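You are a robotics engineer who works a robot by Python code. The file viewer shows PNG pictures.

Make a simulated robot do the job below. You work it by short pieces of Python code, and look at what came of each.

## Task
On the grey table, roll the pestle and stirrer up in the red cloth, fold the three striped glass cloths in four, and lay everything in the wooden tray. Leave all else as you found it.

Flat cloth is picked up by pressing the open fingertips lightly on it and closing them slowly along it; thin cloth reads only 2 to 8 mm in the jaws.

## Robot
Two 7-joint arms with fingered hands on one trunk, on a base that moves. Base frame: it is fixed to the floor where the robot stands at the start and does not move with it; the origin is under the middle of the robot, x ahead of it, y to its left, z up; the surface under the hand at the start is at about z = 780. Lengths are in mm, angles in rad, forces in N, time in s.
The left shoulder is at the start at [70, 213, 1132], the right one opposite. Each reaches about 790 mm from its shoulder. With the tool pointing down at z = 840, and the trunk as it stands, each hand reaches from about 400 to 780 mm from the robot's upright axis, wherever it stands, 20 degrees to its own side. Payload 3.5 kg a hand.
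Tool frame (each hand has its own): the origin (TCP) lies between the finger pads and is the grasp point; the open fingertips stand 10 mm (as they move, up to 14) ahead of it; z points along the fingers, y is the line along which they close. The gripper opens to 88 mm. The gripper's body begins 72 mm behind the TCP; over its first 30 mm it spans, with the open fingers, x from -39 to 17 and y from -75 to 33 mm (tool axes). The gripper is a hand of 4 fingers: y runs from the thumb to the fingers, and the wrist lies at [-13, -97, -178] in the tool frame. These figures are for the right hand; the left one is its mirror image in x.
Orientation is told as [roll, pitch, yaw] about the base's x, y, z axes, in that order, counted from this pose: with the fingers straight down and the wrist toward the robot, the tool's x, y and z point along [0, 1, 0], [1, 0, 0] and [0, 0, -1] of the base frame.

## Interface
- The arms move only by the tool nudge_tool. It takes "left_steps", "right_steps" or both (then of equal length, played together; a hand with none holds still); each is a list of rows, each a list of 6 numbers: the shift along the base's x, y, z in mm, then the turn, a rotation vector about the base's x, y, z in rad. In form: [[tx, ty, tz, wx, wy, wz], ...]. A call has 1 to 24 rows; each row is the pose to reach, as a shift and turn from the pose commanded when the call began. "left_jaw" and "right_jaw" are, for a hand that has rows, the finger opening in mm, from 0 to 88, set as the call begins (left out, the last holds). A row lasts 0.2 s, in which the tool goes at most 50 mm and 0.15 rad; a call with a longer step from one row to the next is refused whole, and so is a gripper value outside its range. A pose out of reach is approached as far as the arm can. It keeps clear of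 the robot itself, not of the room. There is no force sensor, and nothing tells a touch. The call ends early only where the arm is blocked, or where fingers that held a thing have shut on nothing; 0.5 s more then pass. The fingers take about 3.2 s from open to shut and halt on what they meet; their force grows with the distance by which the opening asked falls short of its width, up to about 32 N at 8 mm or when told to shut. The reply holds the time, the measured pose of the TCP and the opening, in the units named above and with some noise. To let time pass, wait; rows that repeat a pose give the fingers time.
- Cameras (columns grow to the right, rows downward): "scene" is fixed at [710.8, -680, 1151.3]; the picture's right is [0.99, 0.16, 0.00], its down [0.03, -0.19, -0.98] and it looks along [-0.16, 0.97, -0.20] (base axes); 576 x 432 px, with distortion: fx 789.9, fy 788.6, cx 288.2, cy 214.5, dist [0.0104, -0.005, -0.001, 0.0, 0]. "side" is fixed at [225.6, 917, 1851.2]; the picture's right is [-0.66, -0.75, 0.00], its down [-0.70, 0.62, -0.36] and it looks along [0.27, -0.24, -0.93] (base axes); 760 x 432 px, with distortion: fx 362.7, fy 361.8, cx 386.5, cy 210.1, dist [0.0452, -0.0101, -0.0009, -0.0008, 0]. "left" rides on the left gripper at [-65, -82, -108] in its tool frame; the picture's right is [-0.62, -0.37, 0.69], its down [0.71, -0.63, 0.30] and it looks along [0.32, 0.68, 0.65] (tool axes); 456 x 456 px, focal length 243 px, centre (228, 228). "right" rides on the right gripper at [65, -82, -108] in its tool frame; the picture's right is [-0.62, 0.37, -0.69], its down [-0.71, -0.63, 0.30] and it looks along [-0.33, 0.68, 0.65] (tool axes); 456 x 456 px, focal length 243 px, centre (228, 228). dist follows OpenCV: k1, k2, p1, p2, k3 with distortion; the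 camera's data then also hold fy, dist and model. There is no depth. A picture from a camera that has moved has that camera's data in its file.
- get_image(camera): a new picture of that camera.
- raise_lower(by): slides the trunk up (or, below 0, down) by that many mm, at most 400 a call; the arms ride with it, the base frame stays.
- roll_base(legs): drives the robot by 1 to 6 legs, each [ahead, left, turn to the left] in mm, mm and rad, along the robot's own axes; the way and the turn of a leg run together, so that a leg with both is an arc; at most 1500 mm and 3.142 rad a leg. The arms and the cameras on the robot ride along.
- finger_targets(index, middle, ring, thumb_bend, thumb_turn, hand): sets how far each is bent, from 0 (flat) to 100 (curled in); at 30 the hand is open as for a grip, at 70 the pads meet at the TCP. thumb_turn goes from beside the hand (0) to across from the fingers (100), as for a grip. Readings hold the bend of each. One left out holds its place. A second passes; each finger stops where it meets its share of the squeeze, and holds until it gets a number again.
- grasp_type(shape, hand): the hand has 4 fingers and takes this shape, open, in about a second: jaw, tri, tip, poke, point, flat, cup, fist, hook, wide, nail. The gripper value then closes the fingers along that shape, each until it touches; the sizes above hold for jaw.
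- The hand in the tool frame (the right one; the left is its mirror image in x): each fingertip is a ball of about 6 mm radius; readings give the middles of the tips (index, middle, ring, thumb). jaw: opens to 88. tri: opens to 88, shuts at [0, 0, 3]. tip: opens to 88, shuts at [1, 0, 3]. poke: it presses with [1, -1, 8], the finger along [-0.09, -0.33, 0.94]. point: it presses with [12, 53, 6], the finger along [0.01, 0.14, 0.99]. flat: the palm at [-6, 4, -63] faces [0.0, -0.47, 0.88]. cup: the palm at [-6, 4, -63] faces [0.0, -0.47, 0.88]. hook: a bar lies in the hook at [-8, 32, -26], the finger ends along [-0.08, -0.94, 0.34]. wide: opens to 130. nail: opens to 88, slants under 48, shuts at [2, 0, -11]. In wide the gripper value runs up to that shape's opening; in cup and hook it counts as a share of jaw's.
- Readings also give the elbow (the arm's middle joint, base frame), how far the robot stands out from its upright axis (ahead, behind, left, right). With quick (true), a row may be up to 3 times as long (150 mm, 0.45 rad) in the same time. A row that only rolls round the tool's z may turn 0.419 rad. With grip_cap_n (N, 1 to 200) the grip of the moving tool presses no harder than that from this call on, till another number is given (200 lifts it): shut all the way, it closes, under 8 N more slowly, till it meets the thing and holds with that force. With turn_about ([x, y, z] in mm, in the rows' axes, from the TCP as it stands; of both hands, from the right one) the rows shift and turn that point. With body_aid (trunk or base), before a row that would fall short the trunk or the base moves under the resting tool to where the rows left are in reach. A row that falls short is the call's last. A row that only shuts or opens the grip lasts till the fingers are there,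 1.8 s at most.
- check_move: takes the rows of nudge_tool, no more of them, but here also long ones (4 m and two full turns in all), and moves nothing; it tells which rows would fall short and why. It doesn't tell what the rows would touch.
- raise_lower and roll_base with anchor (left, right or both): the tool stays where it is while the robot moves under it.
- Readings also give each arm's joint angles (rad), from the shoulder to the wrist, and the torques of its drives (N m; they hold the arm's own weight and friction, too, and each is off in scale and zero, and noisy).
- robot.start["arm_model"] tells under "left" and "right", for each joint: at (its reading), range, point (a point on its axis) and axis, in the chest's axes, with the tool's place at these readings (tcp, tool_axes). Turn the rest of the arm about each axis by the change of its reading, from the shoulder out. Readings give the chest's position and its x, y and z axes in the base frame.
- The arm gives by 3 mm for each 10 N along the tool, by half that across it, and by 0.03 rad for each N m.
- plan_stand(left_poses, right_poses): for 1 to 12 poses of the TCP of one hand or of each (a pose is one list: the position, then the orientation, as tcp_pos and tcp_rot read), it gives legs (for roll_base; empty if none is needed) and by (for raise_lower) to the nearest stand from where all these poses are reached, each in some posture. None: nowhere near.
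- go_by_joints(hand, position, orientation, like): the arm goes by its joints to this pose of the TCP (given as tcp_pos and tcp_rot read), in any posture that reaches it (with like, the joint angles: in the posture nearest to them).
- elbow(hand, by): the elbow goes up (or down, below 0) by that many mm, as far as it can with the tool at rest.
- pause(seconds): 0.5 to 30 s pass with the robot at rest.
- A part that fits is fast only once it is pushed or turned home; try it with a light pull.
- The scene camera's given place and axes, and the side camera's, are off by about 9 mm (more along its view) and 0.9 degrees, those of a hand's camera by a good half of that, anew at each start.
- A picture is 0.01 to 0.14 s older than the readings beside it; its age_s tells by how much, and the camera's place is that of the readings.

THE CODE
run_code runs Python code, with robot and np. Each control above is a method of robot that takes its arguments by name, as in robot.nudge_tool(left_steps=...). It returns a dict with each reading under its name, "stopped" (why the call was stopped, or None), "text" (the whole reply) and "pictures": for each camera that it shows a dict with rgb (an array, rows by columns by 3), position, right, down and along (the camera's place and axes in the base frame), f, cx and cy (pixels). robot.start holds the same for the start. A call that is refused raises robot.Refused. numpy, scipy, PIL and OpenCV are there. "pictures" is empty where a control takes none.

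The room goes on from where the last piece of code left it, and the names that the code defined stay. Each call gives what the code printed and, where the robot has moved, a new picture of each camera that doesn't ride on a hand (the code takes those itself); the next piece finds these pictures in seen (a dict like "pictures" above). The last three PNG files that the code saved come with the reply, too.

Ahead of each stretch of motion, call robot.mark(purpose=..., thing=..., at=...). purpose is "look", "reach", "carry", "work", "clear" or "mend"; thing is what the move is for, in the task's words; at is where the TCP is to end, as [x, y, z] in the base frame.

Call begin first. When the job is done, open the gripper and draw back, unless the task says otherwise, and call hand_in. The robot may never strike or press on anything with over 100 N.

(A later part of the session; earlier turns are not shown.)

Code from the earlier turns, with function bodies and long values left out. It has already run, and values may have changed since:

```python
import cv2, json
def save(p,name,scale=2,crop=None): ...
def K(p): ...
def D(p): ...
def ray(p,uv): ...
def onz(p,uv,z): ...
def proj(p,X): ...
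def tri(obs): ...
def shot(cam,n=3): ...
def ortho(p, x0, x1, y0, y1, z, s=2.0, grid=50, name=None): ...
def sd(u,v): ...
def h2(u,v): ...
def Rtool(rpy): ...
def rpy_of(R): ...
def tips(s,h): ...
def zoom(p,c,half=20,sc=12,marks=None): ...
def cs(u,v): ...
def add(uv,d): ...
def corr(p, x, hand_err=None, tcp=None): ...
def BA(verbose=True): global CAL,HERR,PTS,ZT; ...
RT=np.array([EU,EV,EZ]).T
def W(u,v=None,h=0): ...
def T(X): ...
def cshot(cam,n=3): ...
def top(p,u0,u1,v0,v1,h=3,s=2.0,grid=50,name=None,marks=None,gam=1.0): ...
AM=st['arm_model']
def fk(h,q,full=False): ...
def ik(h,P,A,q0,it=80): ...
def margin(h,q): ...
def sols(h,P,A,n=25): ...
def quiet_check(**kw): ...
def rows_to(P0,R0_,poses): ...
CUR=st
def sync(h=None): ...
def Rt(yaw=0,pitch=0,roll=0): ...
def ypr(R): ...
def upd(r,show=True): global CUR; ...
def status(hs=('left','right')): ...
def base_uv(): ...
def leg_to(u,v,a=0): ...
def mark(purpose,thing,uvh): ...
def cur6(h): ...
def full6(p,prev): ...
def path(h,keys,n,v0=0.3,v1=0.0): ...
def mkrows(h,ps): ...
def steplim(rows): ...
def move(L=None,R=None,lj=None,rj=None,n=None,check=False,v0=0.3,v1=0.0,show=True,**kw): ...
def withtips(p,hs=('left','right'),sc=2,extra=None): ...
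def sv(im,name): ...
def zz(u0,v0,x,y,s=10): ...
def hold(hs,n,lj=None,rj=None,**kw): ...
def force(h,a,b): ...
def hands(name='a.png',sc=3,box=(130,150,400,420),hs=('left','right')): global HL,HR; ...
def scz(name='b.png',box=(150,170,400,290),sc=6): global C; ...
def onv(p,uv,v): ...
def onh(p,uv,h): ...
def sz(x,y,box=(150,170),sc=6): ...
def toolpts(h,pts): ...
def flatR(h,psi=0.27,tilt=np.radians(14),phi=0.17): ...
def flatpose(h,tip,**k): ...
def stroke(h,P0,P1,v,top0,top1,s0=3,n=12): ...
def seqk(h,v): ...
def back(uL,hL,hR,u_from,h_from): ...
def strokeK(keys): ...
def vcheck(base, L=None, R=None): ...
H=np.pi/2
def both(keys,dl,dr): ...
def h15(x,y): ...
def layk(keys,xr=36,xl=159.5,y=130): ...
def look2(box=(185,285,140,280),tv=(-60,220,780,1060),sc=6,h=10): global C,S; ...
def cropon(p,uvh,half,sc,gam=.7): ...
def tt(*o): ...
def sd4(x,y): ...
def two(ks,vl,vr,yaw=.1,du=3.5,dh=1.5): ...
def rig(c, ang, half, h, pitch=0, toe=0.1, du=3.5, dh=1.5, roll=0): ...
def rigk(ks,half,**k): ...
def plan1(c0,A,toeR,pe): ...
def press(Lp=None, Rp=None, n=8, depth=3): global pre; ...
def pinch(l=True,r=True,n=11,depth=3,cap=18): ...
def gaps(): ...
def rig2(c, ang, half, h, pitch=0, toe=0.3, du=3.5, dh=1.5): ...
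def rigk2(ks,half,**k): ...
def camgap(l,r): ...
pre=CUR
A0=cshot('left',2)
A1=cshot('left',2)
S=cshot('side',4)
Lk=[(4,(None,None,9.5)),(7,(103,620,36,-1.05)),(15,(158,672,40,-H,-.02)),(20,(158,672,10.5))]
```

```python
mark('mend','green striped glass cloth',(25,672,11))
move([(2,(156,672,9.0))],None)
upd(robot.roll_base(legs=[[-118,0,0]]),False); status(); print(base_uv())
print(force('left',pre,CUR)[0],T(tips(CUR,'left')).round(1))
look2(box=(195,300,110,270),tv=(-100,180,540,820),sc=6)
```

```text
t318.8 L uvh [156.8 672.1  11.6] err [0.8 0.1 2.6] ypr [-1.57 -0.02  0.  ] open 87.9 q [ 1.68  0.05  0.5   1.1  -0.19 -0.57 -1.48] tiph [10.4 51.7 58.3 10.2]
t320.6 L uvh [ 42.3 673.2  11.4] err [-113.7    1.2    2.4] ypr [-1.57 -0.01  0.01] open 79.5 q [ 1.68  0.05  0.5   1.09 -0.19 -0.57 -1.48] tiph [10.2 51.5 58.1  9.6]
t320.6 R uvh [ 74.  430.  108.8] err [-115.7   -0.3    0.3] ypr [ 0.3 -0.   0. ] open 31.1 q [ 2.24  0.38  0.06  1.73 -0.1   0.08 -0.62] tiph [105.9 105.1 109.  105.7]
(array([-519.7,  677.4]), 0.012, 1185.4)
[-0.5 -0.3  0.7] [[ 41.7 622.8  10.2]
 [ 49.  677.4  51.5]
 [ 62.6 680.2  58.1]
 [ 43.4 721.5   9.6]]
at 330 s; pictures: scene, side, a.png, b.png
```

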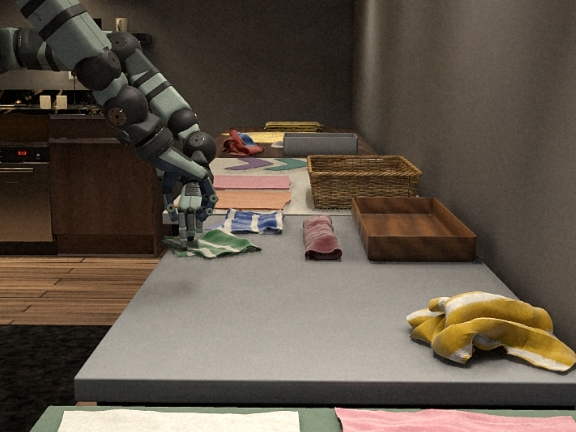

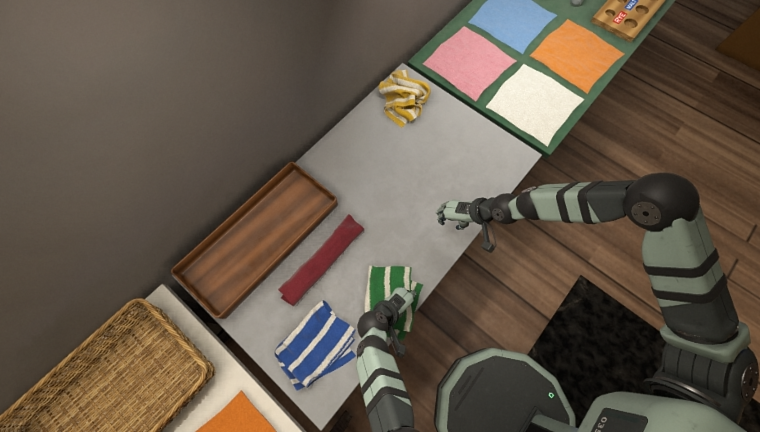

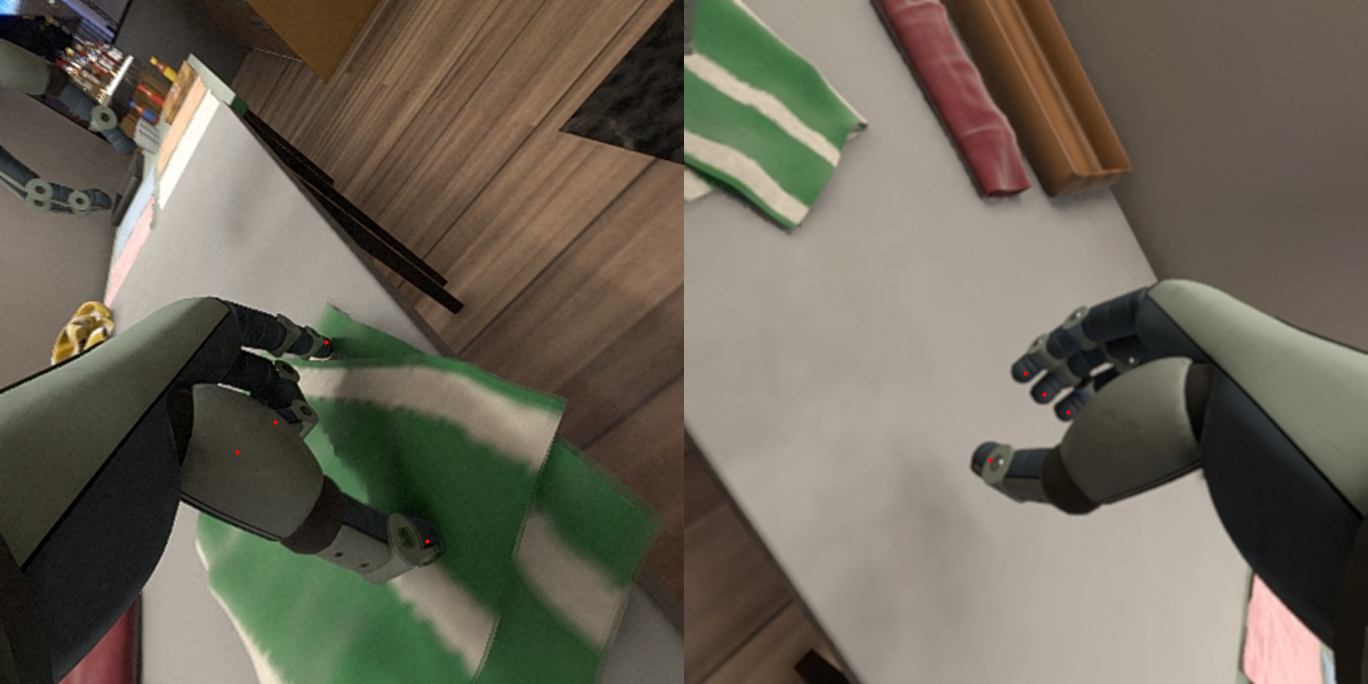

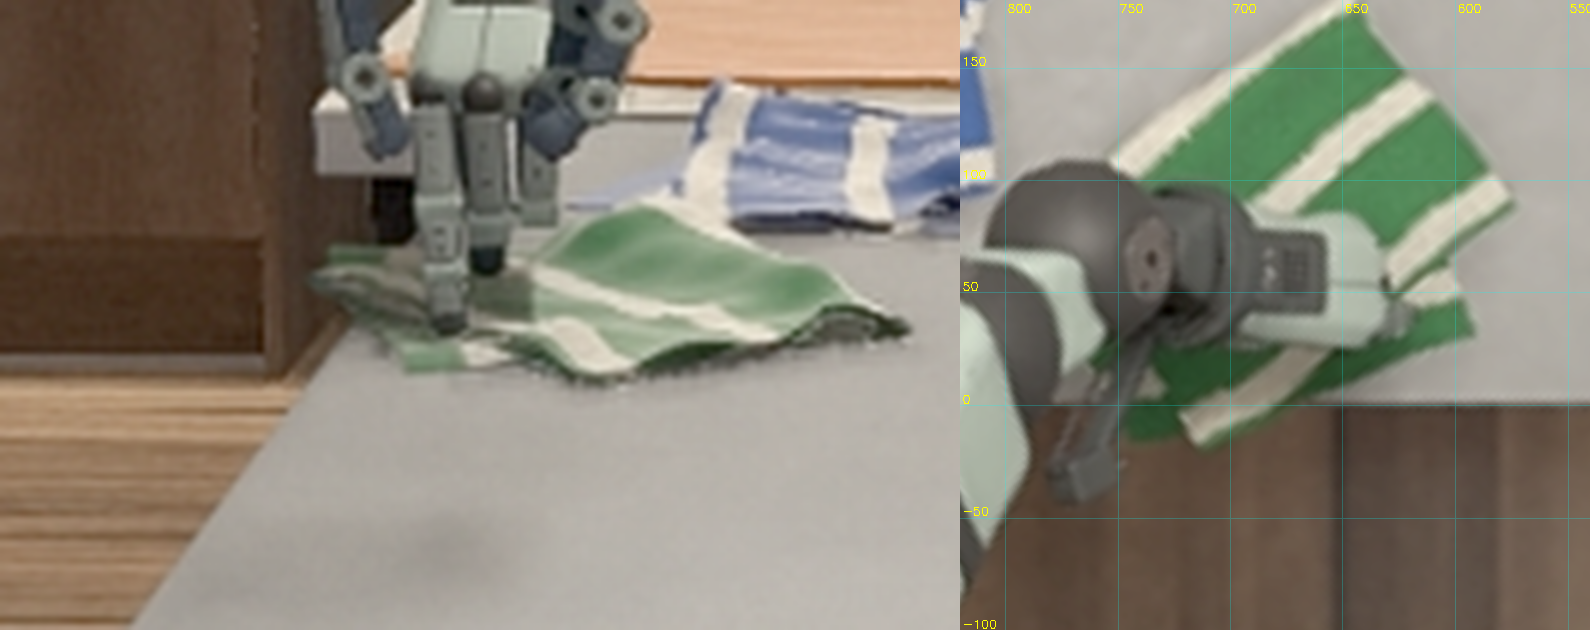

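```python
sync()
move([(5,(62,675,48,-1.25,-.02,0))],None)
upd(robot.grasp_type(shape='jaw',hand='left'),False); sync(); pre=CUR
Lk=[(4,(80.5,675,34,-.914,-.01,0)),(9,(80.5,675,9))]
move(Lk,None,check=True); move(Lk,None,lj=84)
print(force('left',pre,CUR)[0],T(tips(CUR,'left')).round(1),CUR['left_fingertips'])
look2(box=(195,300,110,270),tv=(-100,180,540,820),sc=6)
```

```text
t333.5 L uvh [ 61.8 675.1  48.3] err [-0.2  0.1  0.3] ypr [-1.25 -0.02  0.  ] open 82.6 q [ 1.8   0.11  0.56  1.27 -0.07 -0.34 -1.27] tiph [47.4 88.3 94.9 46.7]
[(np.float64(7.4), np.float64(0.114))] every row is in reach
t337.3 L uvh [ 81.7 674.5  13.2] err [ 1.2 -0.5  4.2] ypr [-0.91 -0.02  0.01] open 83.2 q [ 1.71  0.07  0.59  1.23  0.04 -0.09 -1.05] tiph [10.9 10.9 14.4 10.4]
[-1.1 -0.6  6.4] [[106.6 634.2  10.9]
 [118.1 642.2  10.9]
 [129.5 650.2  14.4]
 [ 51.4 712.9  10.4]] [[-4.9, 47.0, 3.1], [9.1, 47.7, 3.3], [23.0, 48.4, -0.1], [-0.5, -49.0, 1.9]]
at 337 s; pictures: scene, side, a.png, b.png
```

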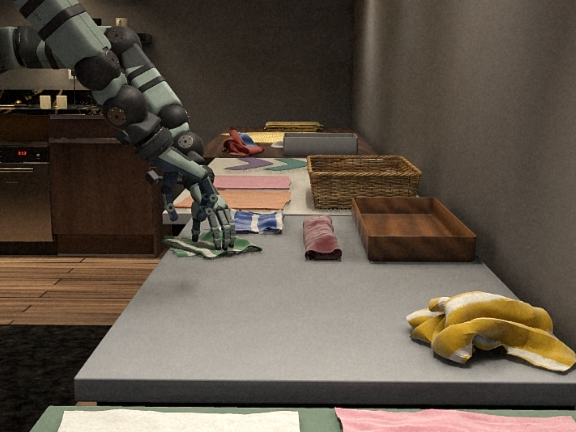

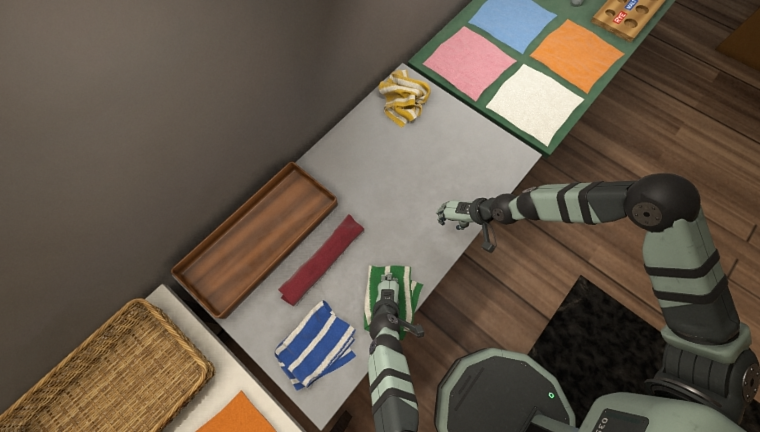

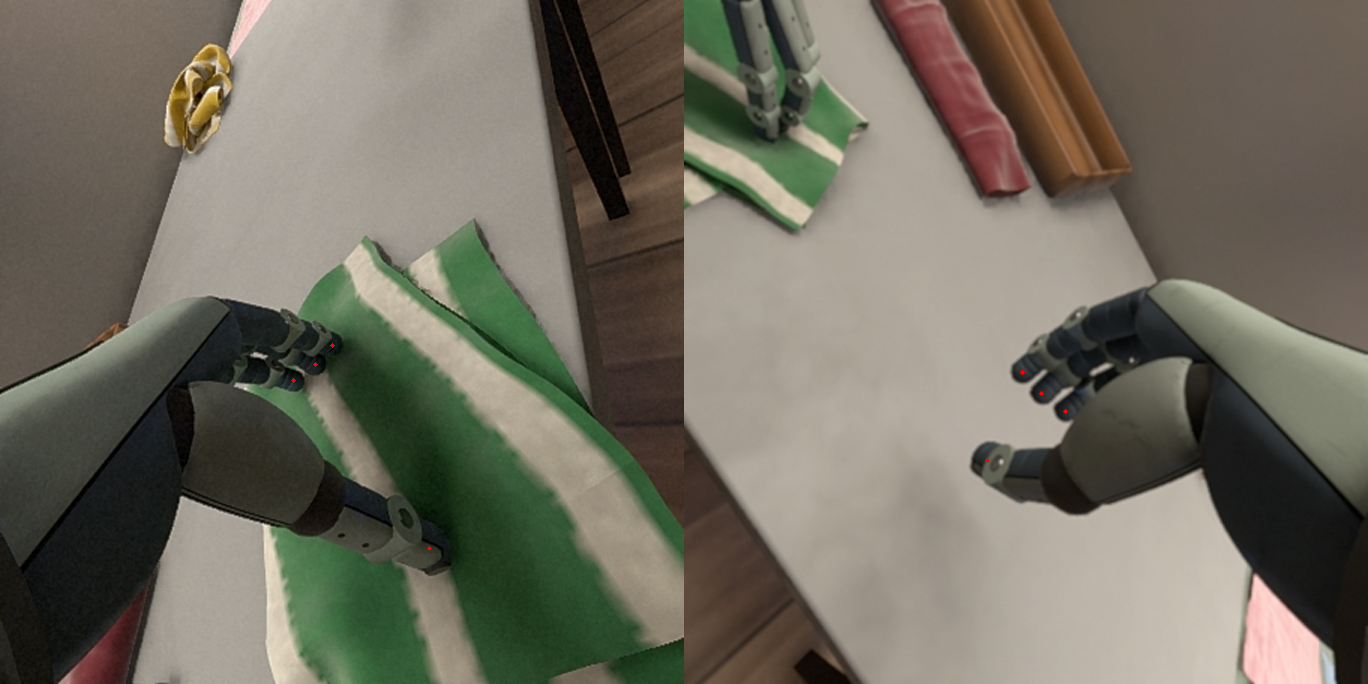

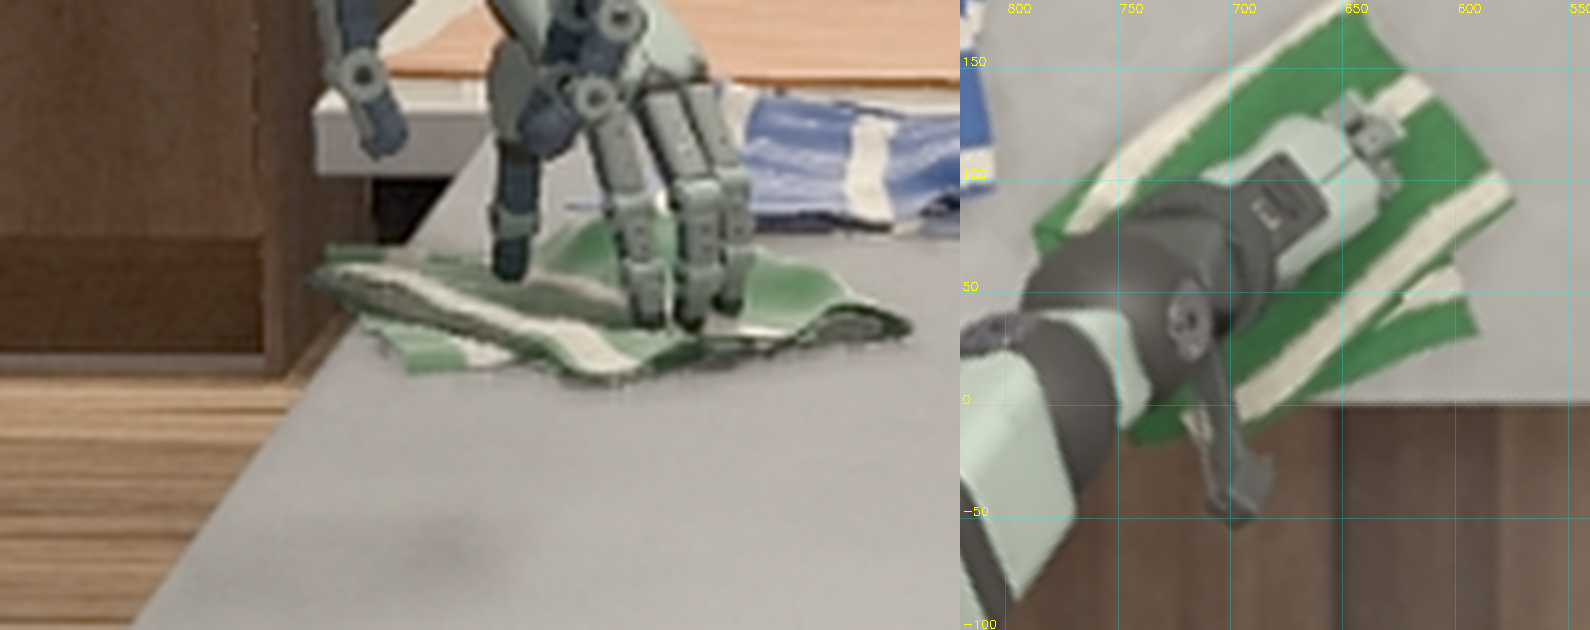

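```python
Lk=[(12,(27,672,9,-H,-.01,0)),(18,())]
Rk=[(8,(-25,480,85,.2,-.5,0)),(18,(-75,560,12,.1,-1.15,0))]
move(Lk,Rk,check=True); move(Lk,Rk,rj=40)
print(force('left',pre,CUR)[0],T(tips(CUR,'left')).round(1))
look2(box=(195,300,100,260),tv=(-100,180,540,820),sc=6,h=4)
```

```text
[(np.float64(6.4), np.float64(0.078)), (np.float64(17.6), np.float64(0.088))] every row is in reach
t341.6 L uvh [ 27.5 671.3  12.5] err [ 0.5 -0.7  3.5] ypr [-1.57 -0.02  0.01] open 74.5 q [ 1.72  0.04  0.45  1.18 -0.24 -0.51 -1.44] tiph [10.1 10.  13.5 10.8]
t341.6 R uvh [-75.1 559.5  12.7] err [-0.1 -0.5  0.7] ypr [ 0.1  -1.15 -0.  ] open 40.0 q [ 0.19  0.51  1.61  1.58 -1.48 -0.09 -2.62] tiph [ 35.4  35.7  36.5 -12.7]
[ 2.6 -1.4  6. ] [[ 22.8 624.2  10.1]
 [ 36.8 623.6  10. ]
 [ 50.7 623.   13.5]
 [ 26.2 715.7  10.8]]
at 351 s; pictures: scene, side, a.png, b.png
```

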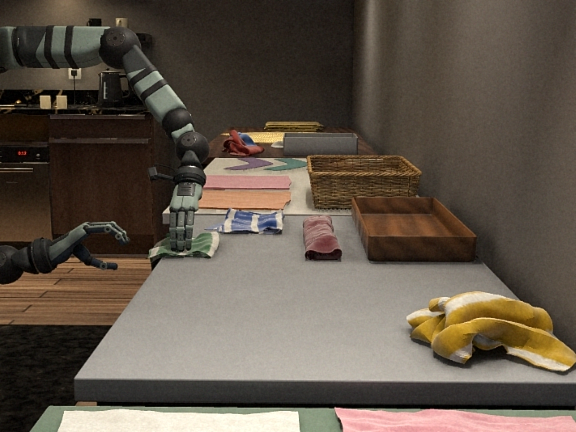

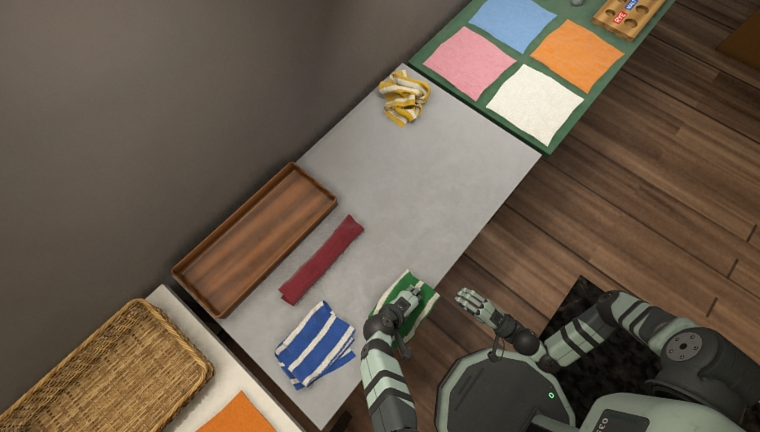

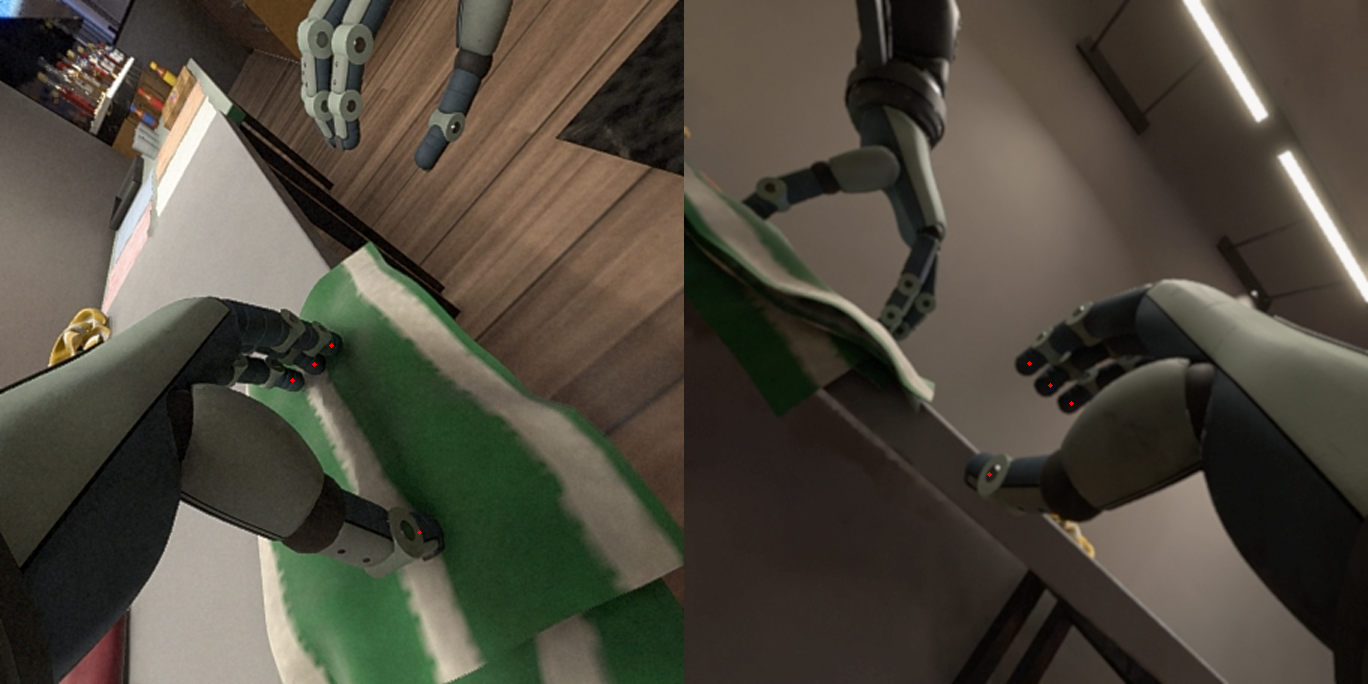

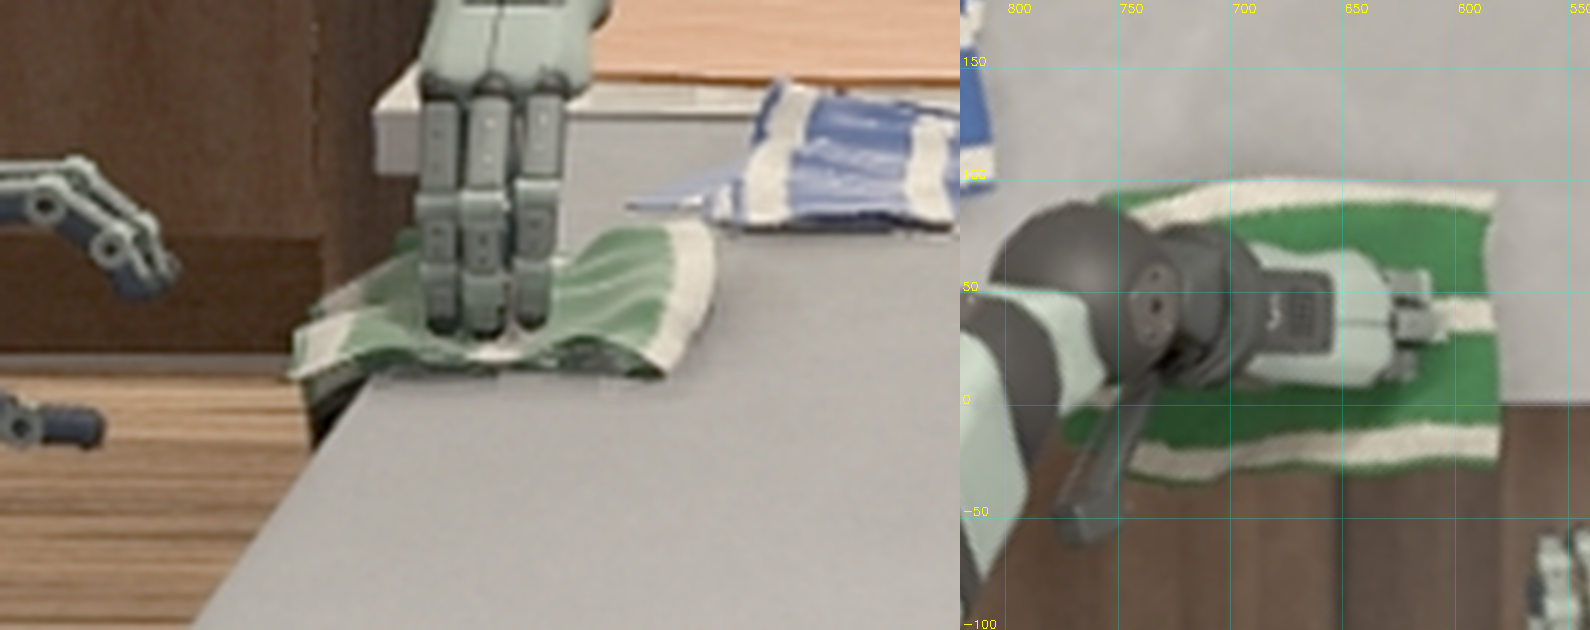

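```python
print(np.round(AM['right']['range'],2).tolist()); print(np.round(AM['left']['range'],2).tolist())
HR=cshot('right',8); HL=cshot('left',4); C=cshot('scene',8)
a=cv2.resize((255*(HR['rgb'][110:330,0:240]/255.)**0.5).astype(np.uint8),None,fx=5,fy=5,interpolation=cv2.INTER_CUBIC)
sv(a,'a.png')
print(tt((HR,h15(928-684,397)),(HL,h15(369,243)),(C,sz(288,376,box=(100,195)))))
print(CUR['right_elbow'] if 'right_elbow' in CUR else [k for k in CUR])
```

```text
[[-1.15, 2.97], [-0.4, 2.57], [-2.57, 2.57], [0.03, 2.51], [-1.47, 1.47], [-2.01, 2.01], [-3.0, 3.0]]
[[-1.15, 2.97], [-0.4, 2.57], [-2.57, 2.57], [0.03, 2.51], [-1.47, 1.47], [-2.01, 2.01], [-3.0, 3.0]]
(array([-23.3, 582.9,  -0.3]), [2.3, 0.7, 1.8])
[-94.1, 419.0, 917.1]
at 365 s; pictures: a.png
```

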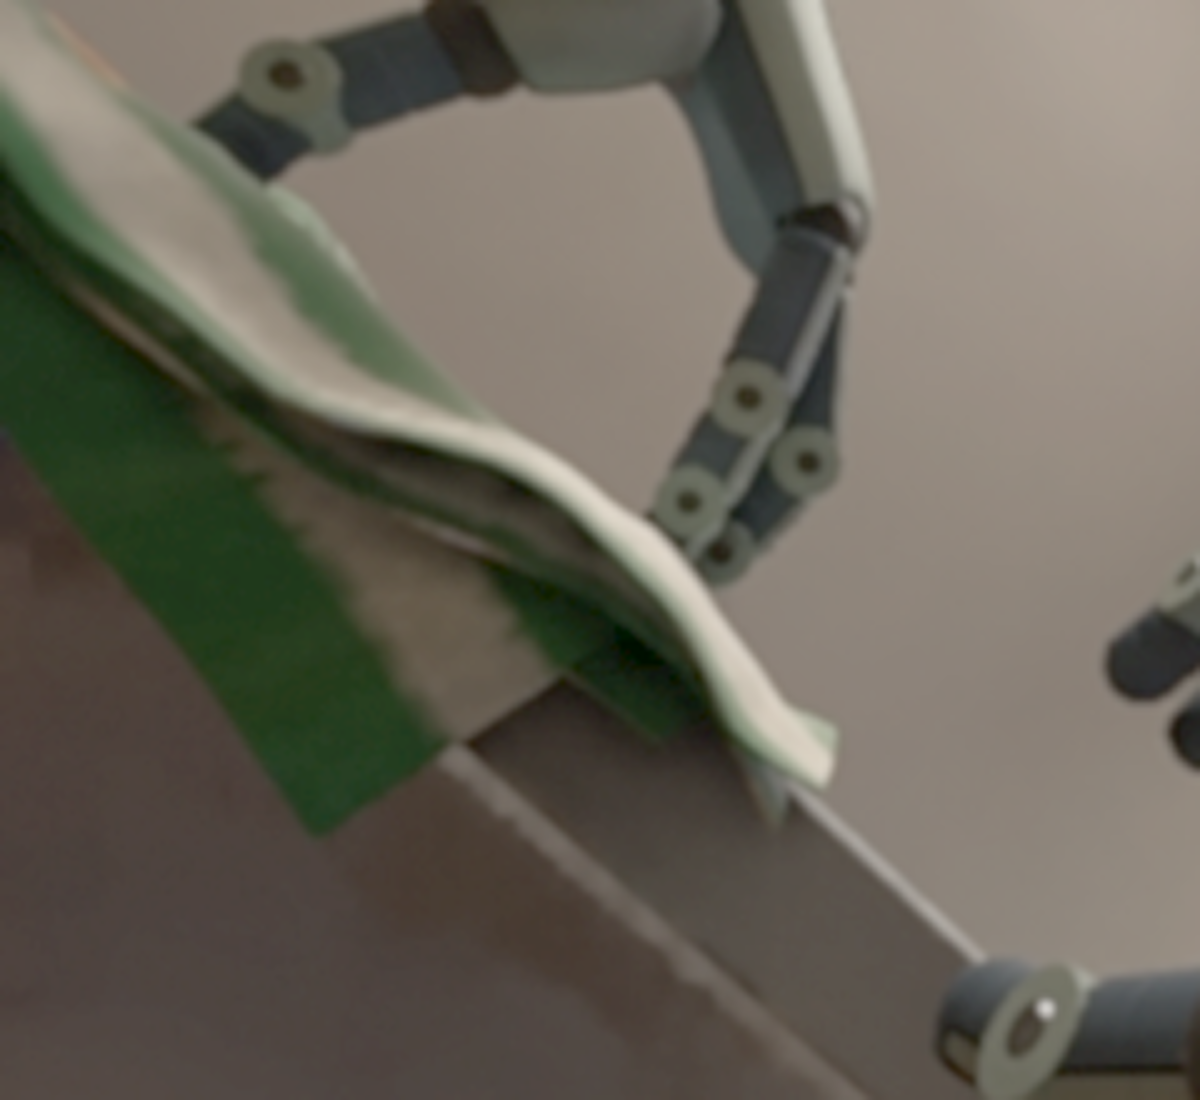

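```python
def onu(p,uv,u):
    o,d=ray(p,uv); o=T(o); d=d@RT; return (o+d*(u-o[0])/d[0]).round(1)
z5=lambda x,y:((x+.5)/5-.5,110+(y+.5)/5-.5)
for nm,xy in(('L1',(828,785)),('L2',(778,828)),('L4',(660,745)),('L3',(318,838)),('L3 edge',(565,680)),('tableedge',(900,890)),('tablelow',(640,930))):
    print(nm,[onu(HR,z5(*xy),u) for u in(-30,-22,-12,0)])
for p in(-1.15,-1.3,-1.45):
    print(p,quiet_check(right_steps=mkrows('right',[np.array((-22,590,3,.1,p,0))])))
```

```text
L1 [array([-30. , 581.5,  -2.9]), array([-22. , 580.1,  -2.3]), array([-12. , 578.4,  -1.4]), array([  0. , 576.4,  -0.5])]
L2 [array([-30. , 582.5, -12. ]), array([-22. , 581.2, -11.7]), array([-12. , 579.5, -11.4]), array([  0. , 577.5, -11. ])]
L4 [array([-30. , 602.5, -14.3]), array([-22. , 602.1, -14.1]), array([-12. , 601.6, -13.9]), array([  0. , 600.9, -13.6])]
L3 [array([-30. , 623.8, -49.2]), array([-22. , 624.3, -50.6]), array([-12. , 624.9, -52.3]), array([  0. , 625.6, -54.3])]
L3 edge [array([-30. , 617.6, -16.2]), array([-22. , 617.8, -16.1]), array([-12. , 618.1, -16. ]), array([  0. , 618.4, -15.9])]
tableedge [array([-30. , 562.8,  -7. ]), array([-22. , 560.6,  -6.5]), array([-12. , 557.8,  -5.9]), array([  0. , 554.6,  -5.2])]
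tablelow [array([-30. , 586.7, -33.7]), array([-22. , 585.5, -34.4]), array([-12. , 584.1, -35.2]), array([  0. , 582.4, -36.3])]
-1.15 every row is in reach
-1.3 every row is in reach
-1.45 every row is in reach
at 368 s; pictures: scene, side
```

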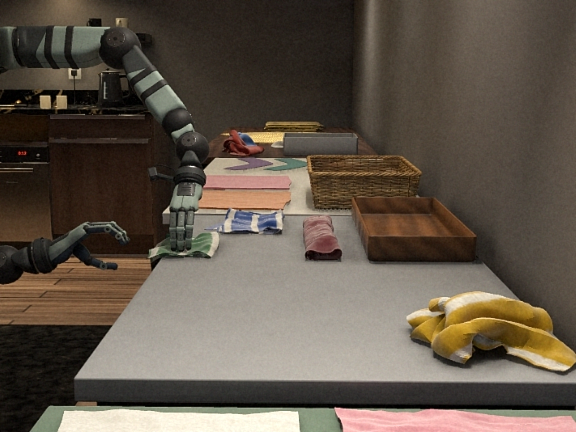

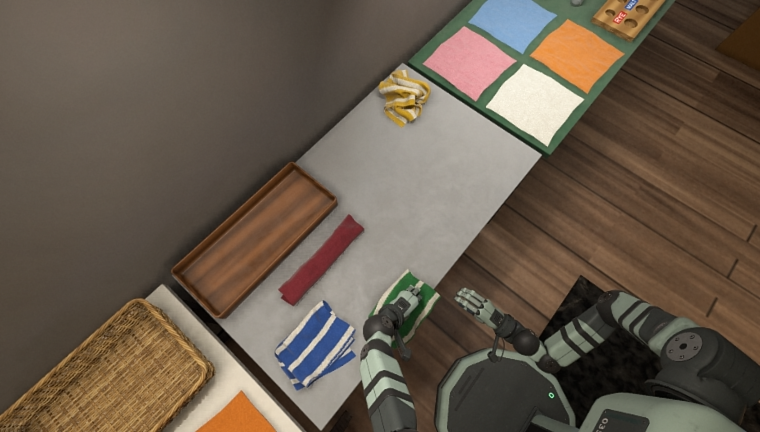

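```python
mark('mend','green striped glass cloth',(-14,589,1))
Lk=[(4,(21,672)),(10,())]
Rk=[(5,(-52,586,1,.1,-1.25,0)),(10,(-15,588.5,1))]
move(Lk,Rk,check=True); move(Lk,Rk)
print(T(tips(CUR,'right')).round(1))
HR=cshot('right',2); HL=cshot('left',2); C=cshot('scene',3)
a=cv2.resize((255*(HR['rgb'][170:350,90:290]/255.)**0.5).astype(np.uint8),None,fx=4,fy=4,interpolation=cv2.INTER_CUBIC)
b=cv2.resize((255*(C['rgb'][220:292,115:195]/255.)**0.6).astype(np.uint8),None,fx=10,fy=10,interpolation=cv2.INTER_CUBIC)
sv(np.hstack([a,b]),'a.png'); sv(cv2.resize((255*(HL['rgb'][60:260,160:360]/255.)**0.7).astype(np.uint8),None,fx=4,fy=4,interpolation=cv2.INTER_CUBIC),'b.png')
```

```text
[(np.float64(2.0), np.float64(0.0)), (np.float64(9.7), np.float64(0.028))] every row is in reach
t372.5 L uvh [ 21.7 671.5  12. ] err [ 0.7 -0.5  3. ] ypr [-1.57 -0.02  0.01] open 72.8 q [ 1.73  0.04  0.45  1.22 -0.24 -0.48 -1.45] tiph [ 9.8  9.7 13.1 10.3]
t372.5 R uvh [-15.2 588.3   1.7] err [-0.2 -0.2  0.7] ypr [ 0.09 -1.25  0.01] open 40.0 q [ 0.15  0.28  1.96  1.25 -1.24 -0.32 -2.54] tiph [ 25.7  25.9  26.3 -24.5]
[[ -4.5 594.5  25.7]
 [ -3.  579.6  25.9]
 [ -5.1 566.1  26.3]
 [-21.9 586.6 -24.5]]
at 377 s; pictures: scene, side, a.png, b.png
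```

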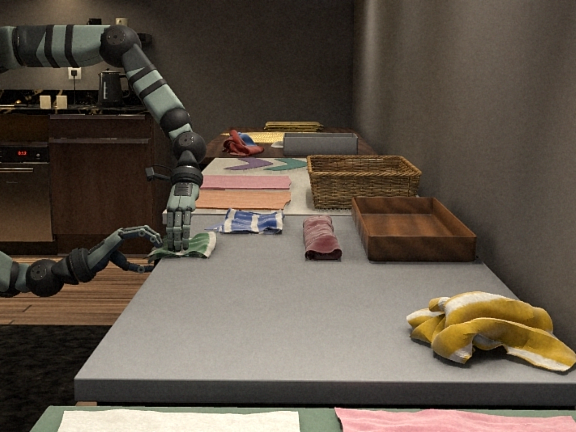

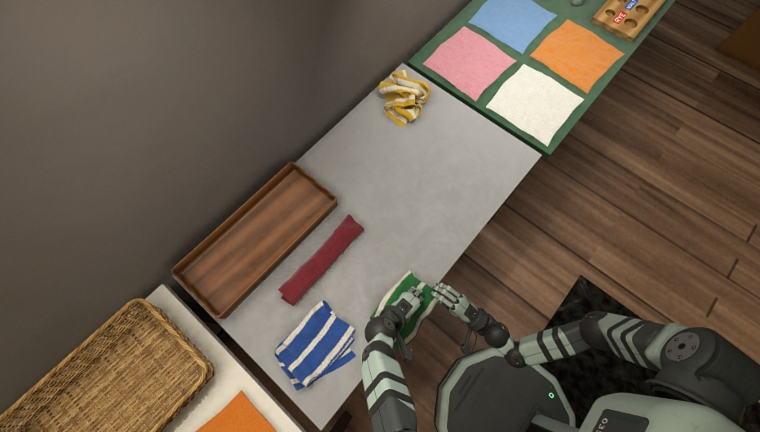

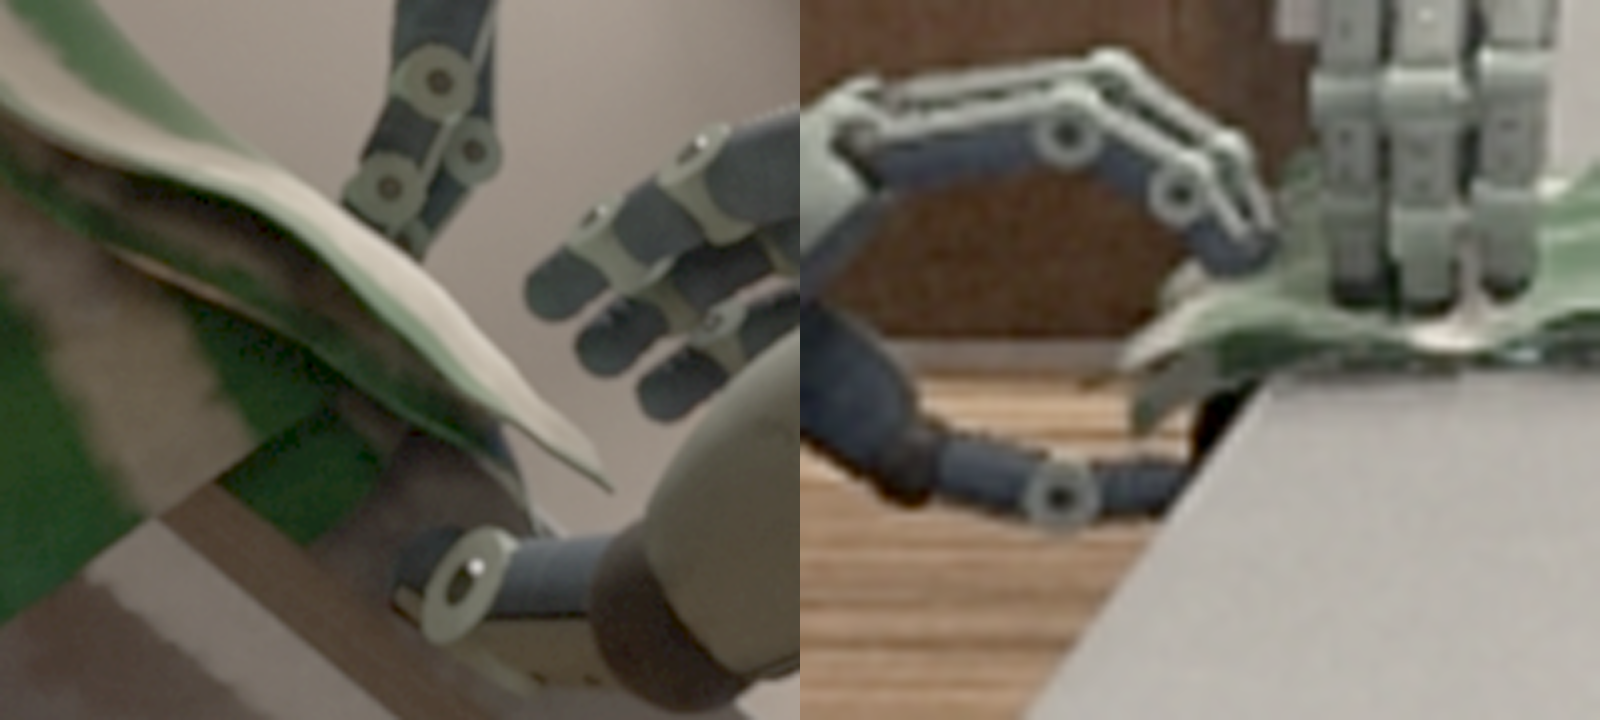

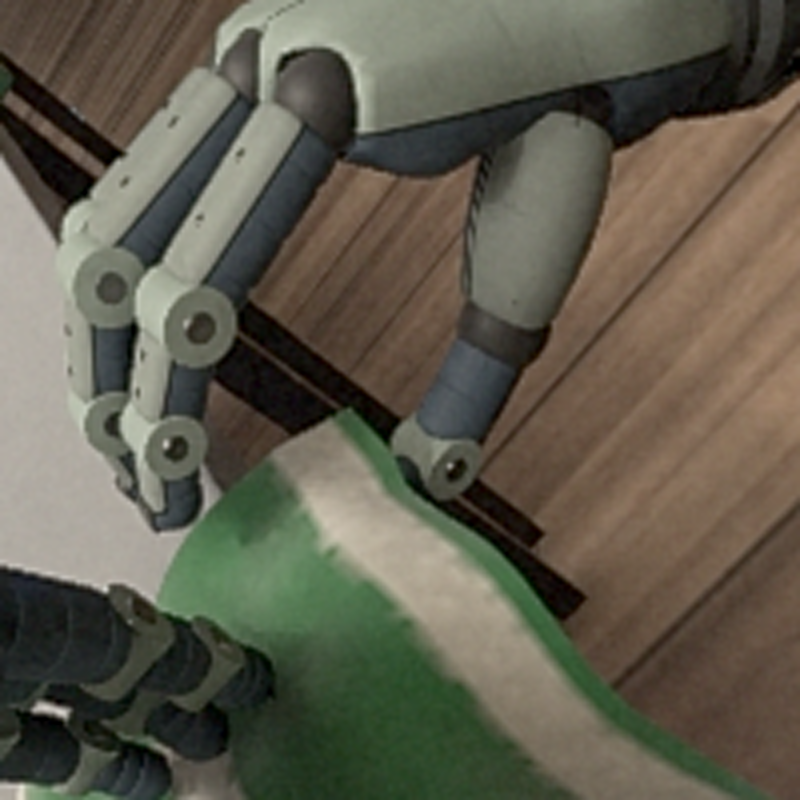

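```python
z4=lambda x,y:(90+(x+.5)/4-.5,170+(y+.5)/4-.5)
for nm,xy in(('L1',(612,492)),('L2',(530,520)),('L4',(308,548))): print(nm,[onu(HR,z4(*xy),u) for u in(-32,-25,-15)])
move(None,[(2,(-14.5,591,1.5)),(9,())],rj=0,grip_cap_n=15); gaps()
HR=cshot('right',2); HL=cshot('left',2); C=cshot('scene',2)
a=cv2.resize((255*(HR['rgb'][170:350,90:290]/255.)**0.5).astype(np.uint8),None,fx=4,fy=4,interpolation=cv2.INTER_CUBIC)
b=cv2.resize((255*(C['rgb'][220:292,115:195]/255.)**0.6).astype(np.uint8),None,fx=10,fy=10,interpolation=cv2.INTER_CUBIC)
sv(np.hstack([a,b]),'a.png'); sv(cv2.resize((255*(HL['rgb'][60:260,160:360]/255.)**0.7).astype(np.uint8),None,fx=4,fy=4,interpolation=cv2.INTER_CUBIC),'b.png')
```

```text
L1 [array([-32. , 579.9,  -3.9]), array([-25. , 576.2,  -1.6]), array([-15. , 570.9,   1.7])]
L2 [array([-32. , 587.5, -14.3]), array([-25. , 584.3, -12.7]), array([-15. , 579.6, -10.2])]
L4 [array([-32. , 608.5, -34.2]), array([-25. , 606.5, -33.7]), array([-15. , 603.6, -33. ])]
t381.5 R uvh [-14.9 590.2   2.8] err [-0.4 -0.8  1.3] ypr [ 0.09 -1.25  0.01] open 0.0 q [ 0.15  0.27  1.96  1.25 -1.24 -0.32 -2.54] tiph [ 5.2  3.5  2.1 -7.8]
left [[-4.9, 47.0, 3.1], [9.2, 47.9, 3.7], [23.0, 48.4, -0.1], [-0.6, -43.3, 0.9]] gap [90.4 91.8]
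right [[5.1, 4.0, 4.6], [-9.7, 2.4, 4.8], [-22.9, -0.7, 0.0], [-0.9, -10.4, 2.3]] gap [15.8 15.7]
at 386 s; pictures: scene, side, a.png, b.png
```

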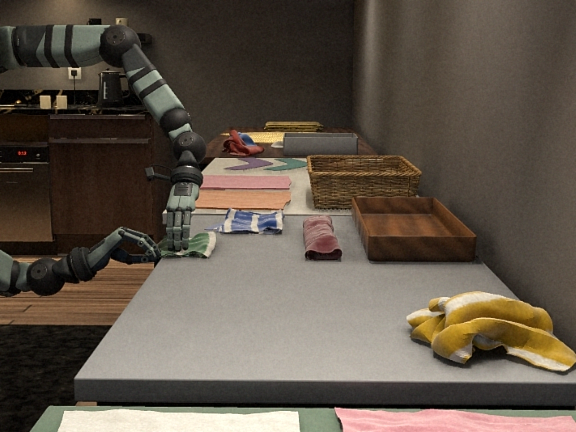

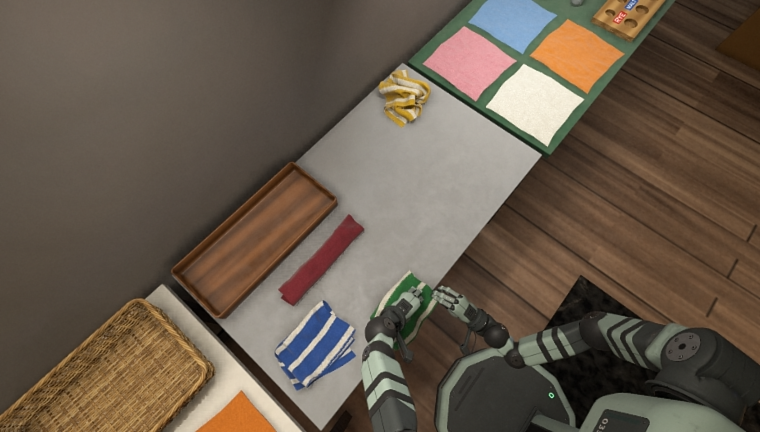

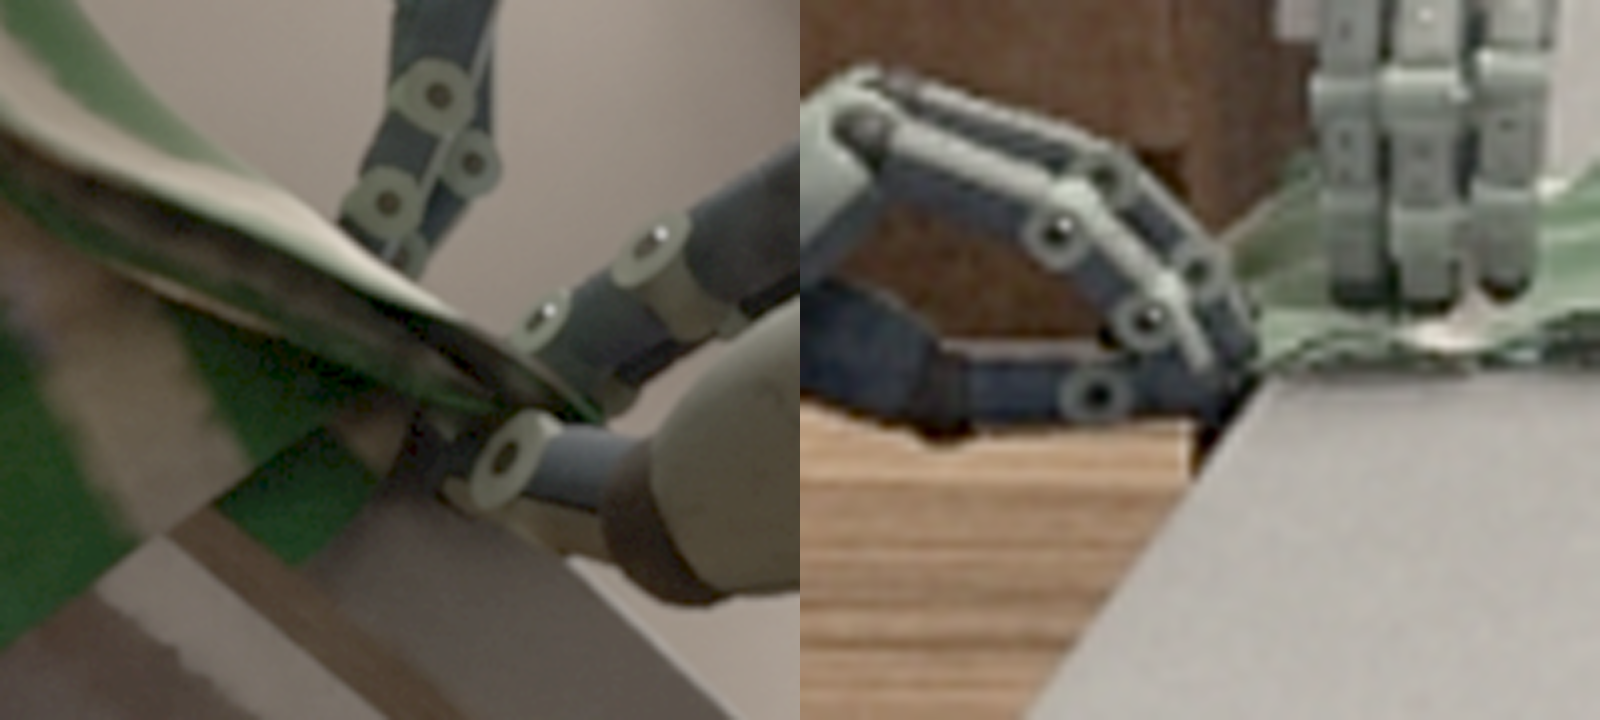

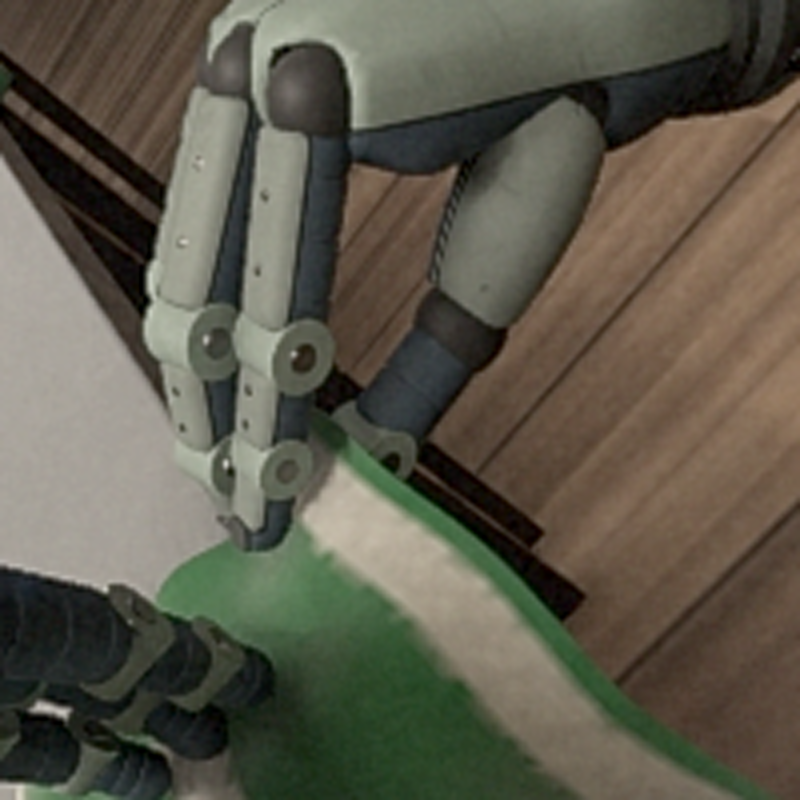

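```python
mark('mend','green striped glass cloth',(-15,735,5))
Lk=[(4,(21,680,42,-1.5,-.02,0)),(14,(-25,770,85,-.75,-.55,0)),(24,(-78,770,12,-.1,-1.25,0))]
Rk=[(3,(-17,591,8)),(10,(-13,591,30,.1,-1.2,0)),(24,())]
move(Lk,Rk,check=True); move(Lk,Rk,lj=36); gaps()
HR=cshot('right',2); HL=cshot('left',4); C=cshot('scene',3); S=cshot('side',3)
a=cv2.resize((255*(HL['rgb'][100:340,200:456]/255.)**0.5).astype(np.uint8),None,fx=4,fy=4,interpolation=cv2.INTER_CUBIC)
b=cv2.resize((255*(HR['rgb'][100:340,0:256]/255.)**0.5).astype(np.uint8),None,fx=4,fy=4,interpolation=cv2.INTER_CUBIC)
sv(np.hstack([a,b]),'a.png')
sv(np.hstack([cv2.resize((255*(C['rgb'][200:290,115:235]/255.)**0.6).astype(np.uint8),None,fx=8,fy=8,interpolation=cv2.INTER_CUBIC),top(S,-100,140,560,820,4,3,grid=20,gam=.7)]),'b.png')
```

```text
[(np.float64(14.8), np.float64(0.127)), (np.float64(4.3), np.float64(0.011))] every row is in reach
t392.6 L uvh [-78.2 769.3  11.5] err [-0.2 -0.7 -0.5] ypr [-0.09 -1.25 -0.01] open 34.4 q [ 0.17  0.38  1.66  1.41 -1.49 -0.22 -2.57] tiph [ 32.6  33.1  34.3 -12.2]
t392.6 R uvh [-12.2 590.5  30. ] err [ 0.8 -0.5  0. ] ypr [ 0.1 -1.2  0. ] open 0.0 q [ 0.18  0.37  1.91  1.48 -1.22 -0.17 -2.67] tiph [31.  29.9 28.1 20.2]
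left [[-4.5, 23.8, 4.7], [9.1, 24.0, 3.5], [22.5, 24.0, -0.2], [0.4, -23.9, 3.1]] gap [48.  48.7]
right [[4.8, 2.5, 3.8], [-5.3, 1.8, 4.9], [-23.8, -2.1, -0.2], [1.1, -9.2, 3.3]] gap [12.3 12.8]
at 393 s; pictures: scene, side, b.png
```

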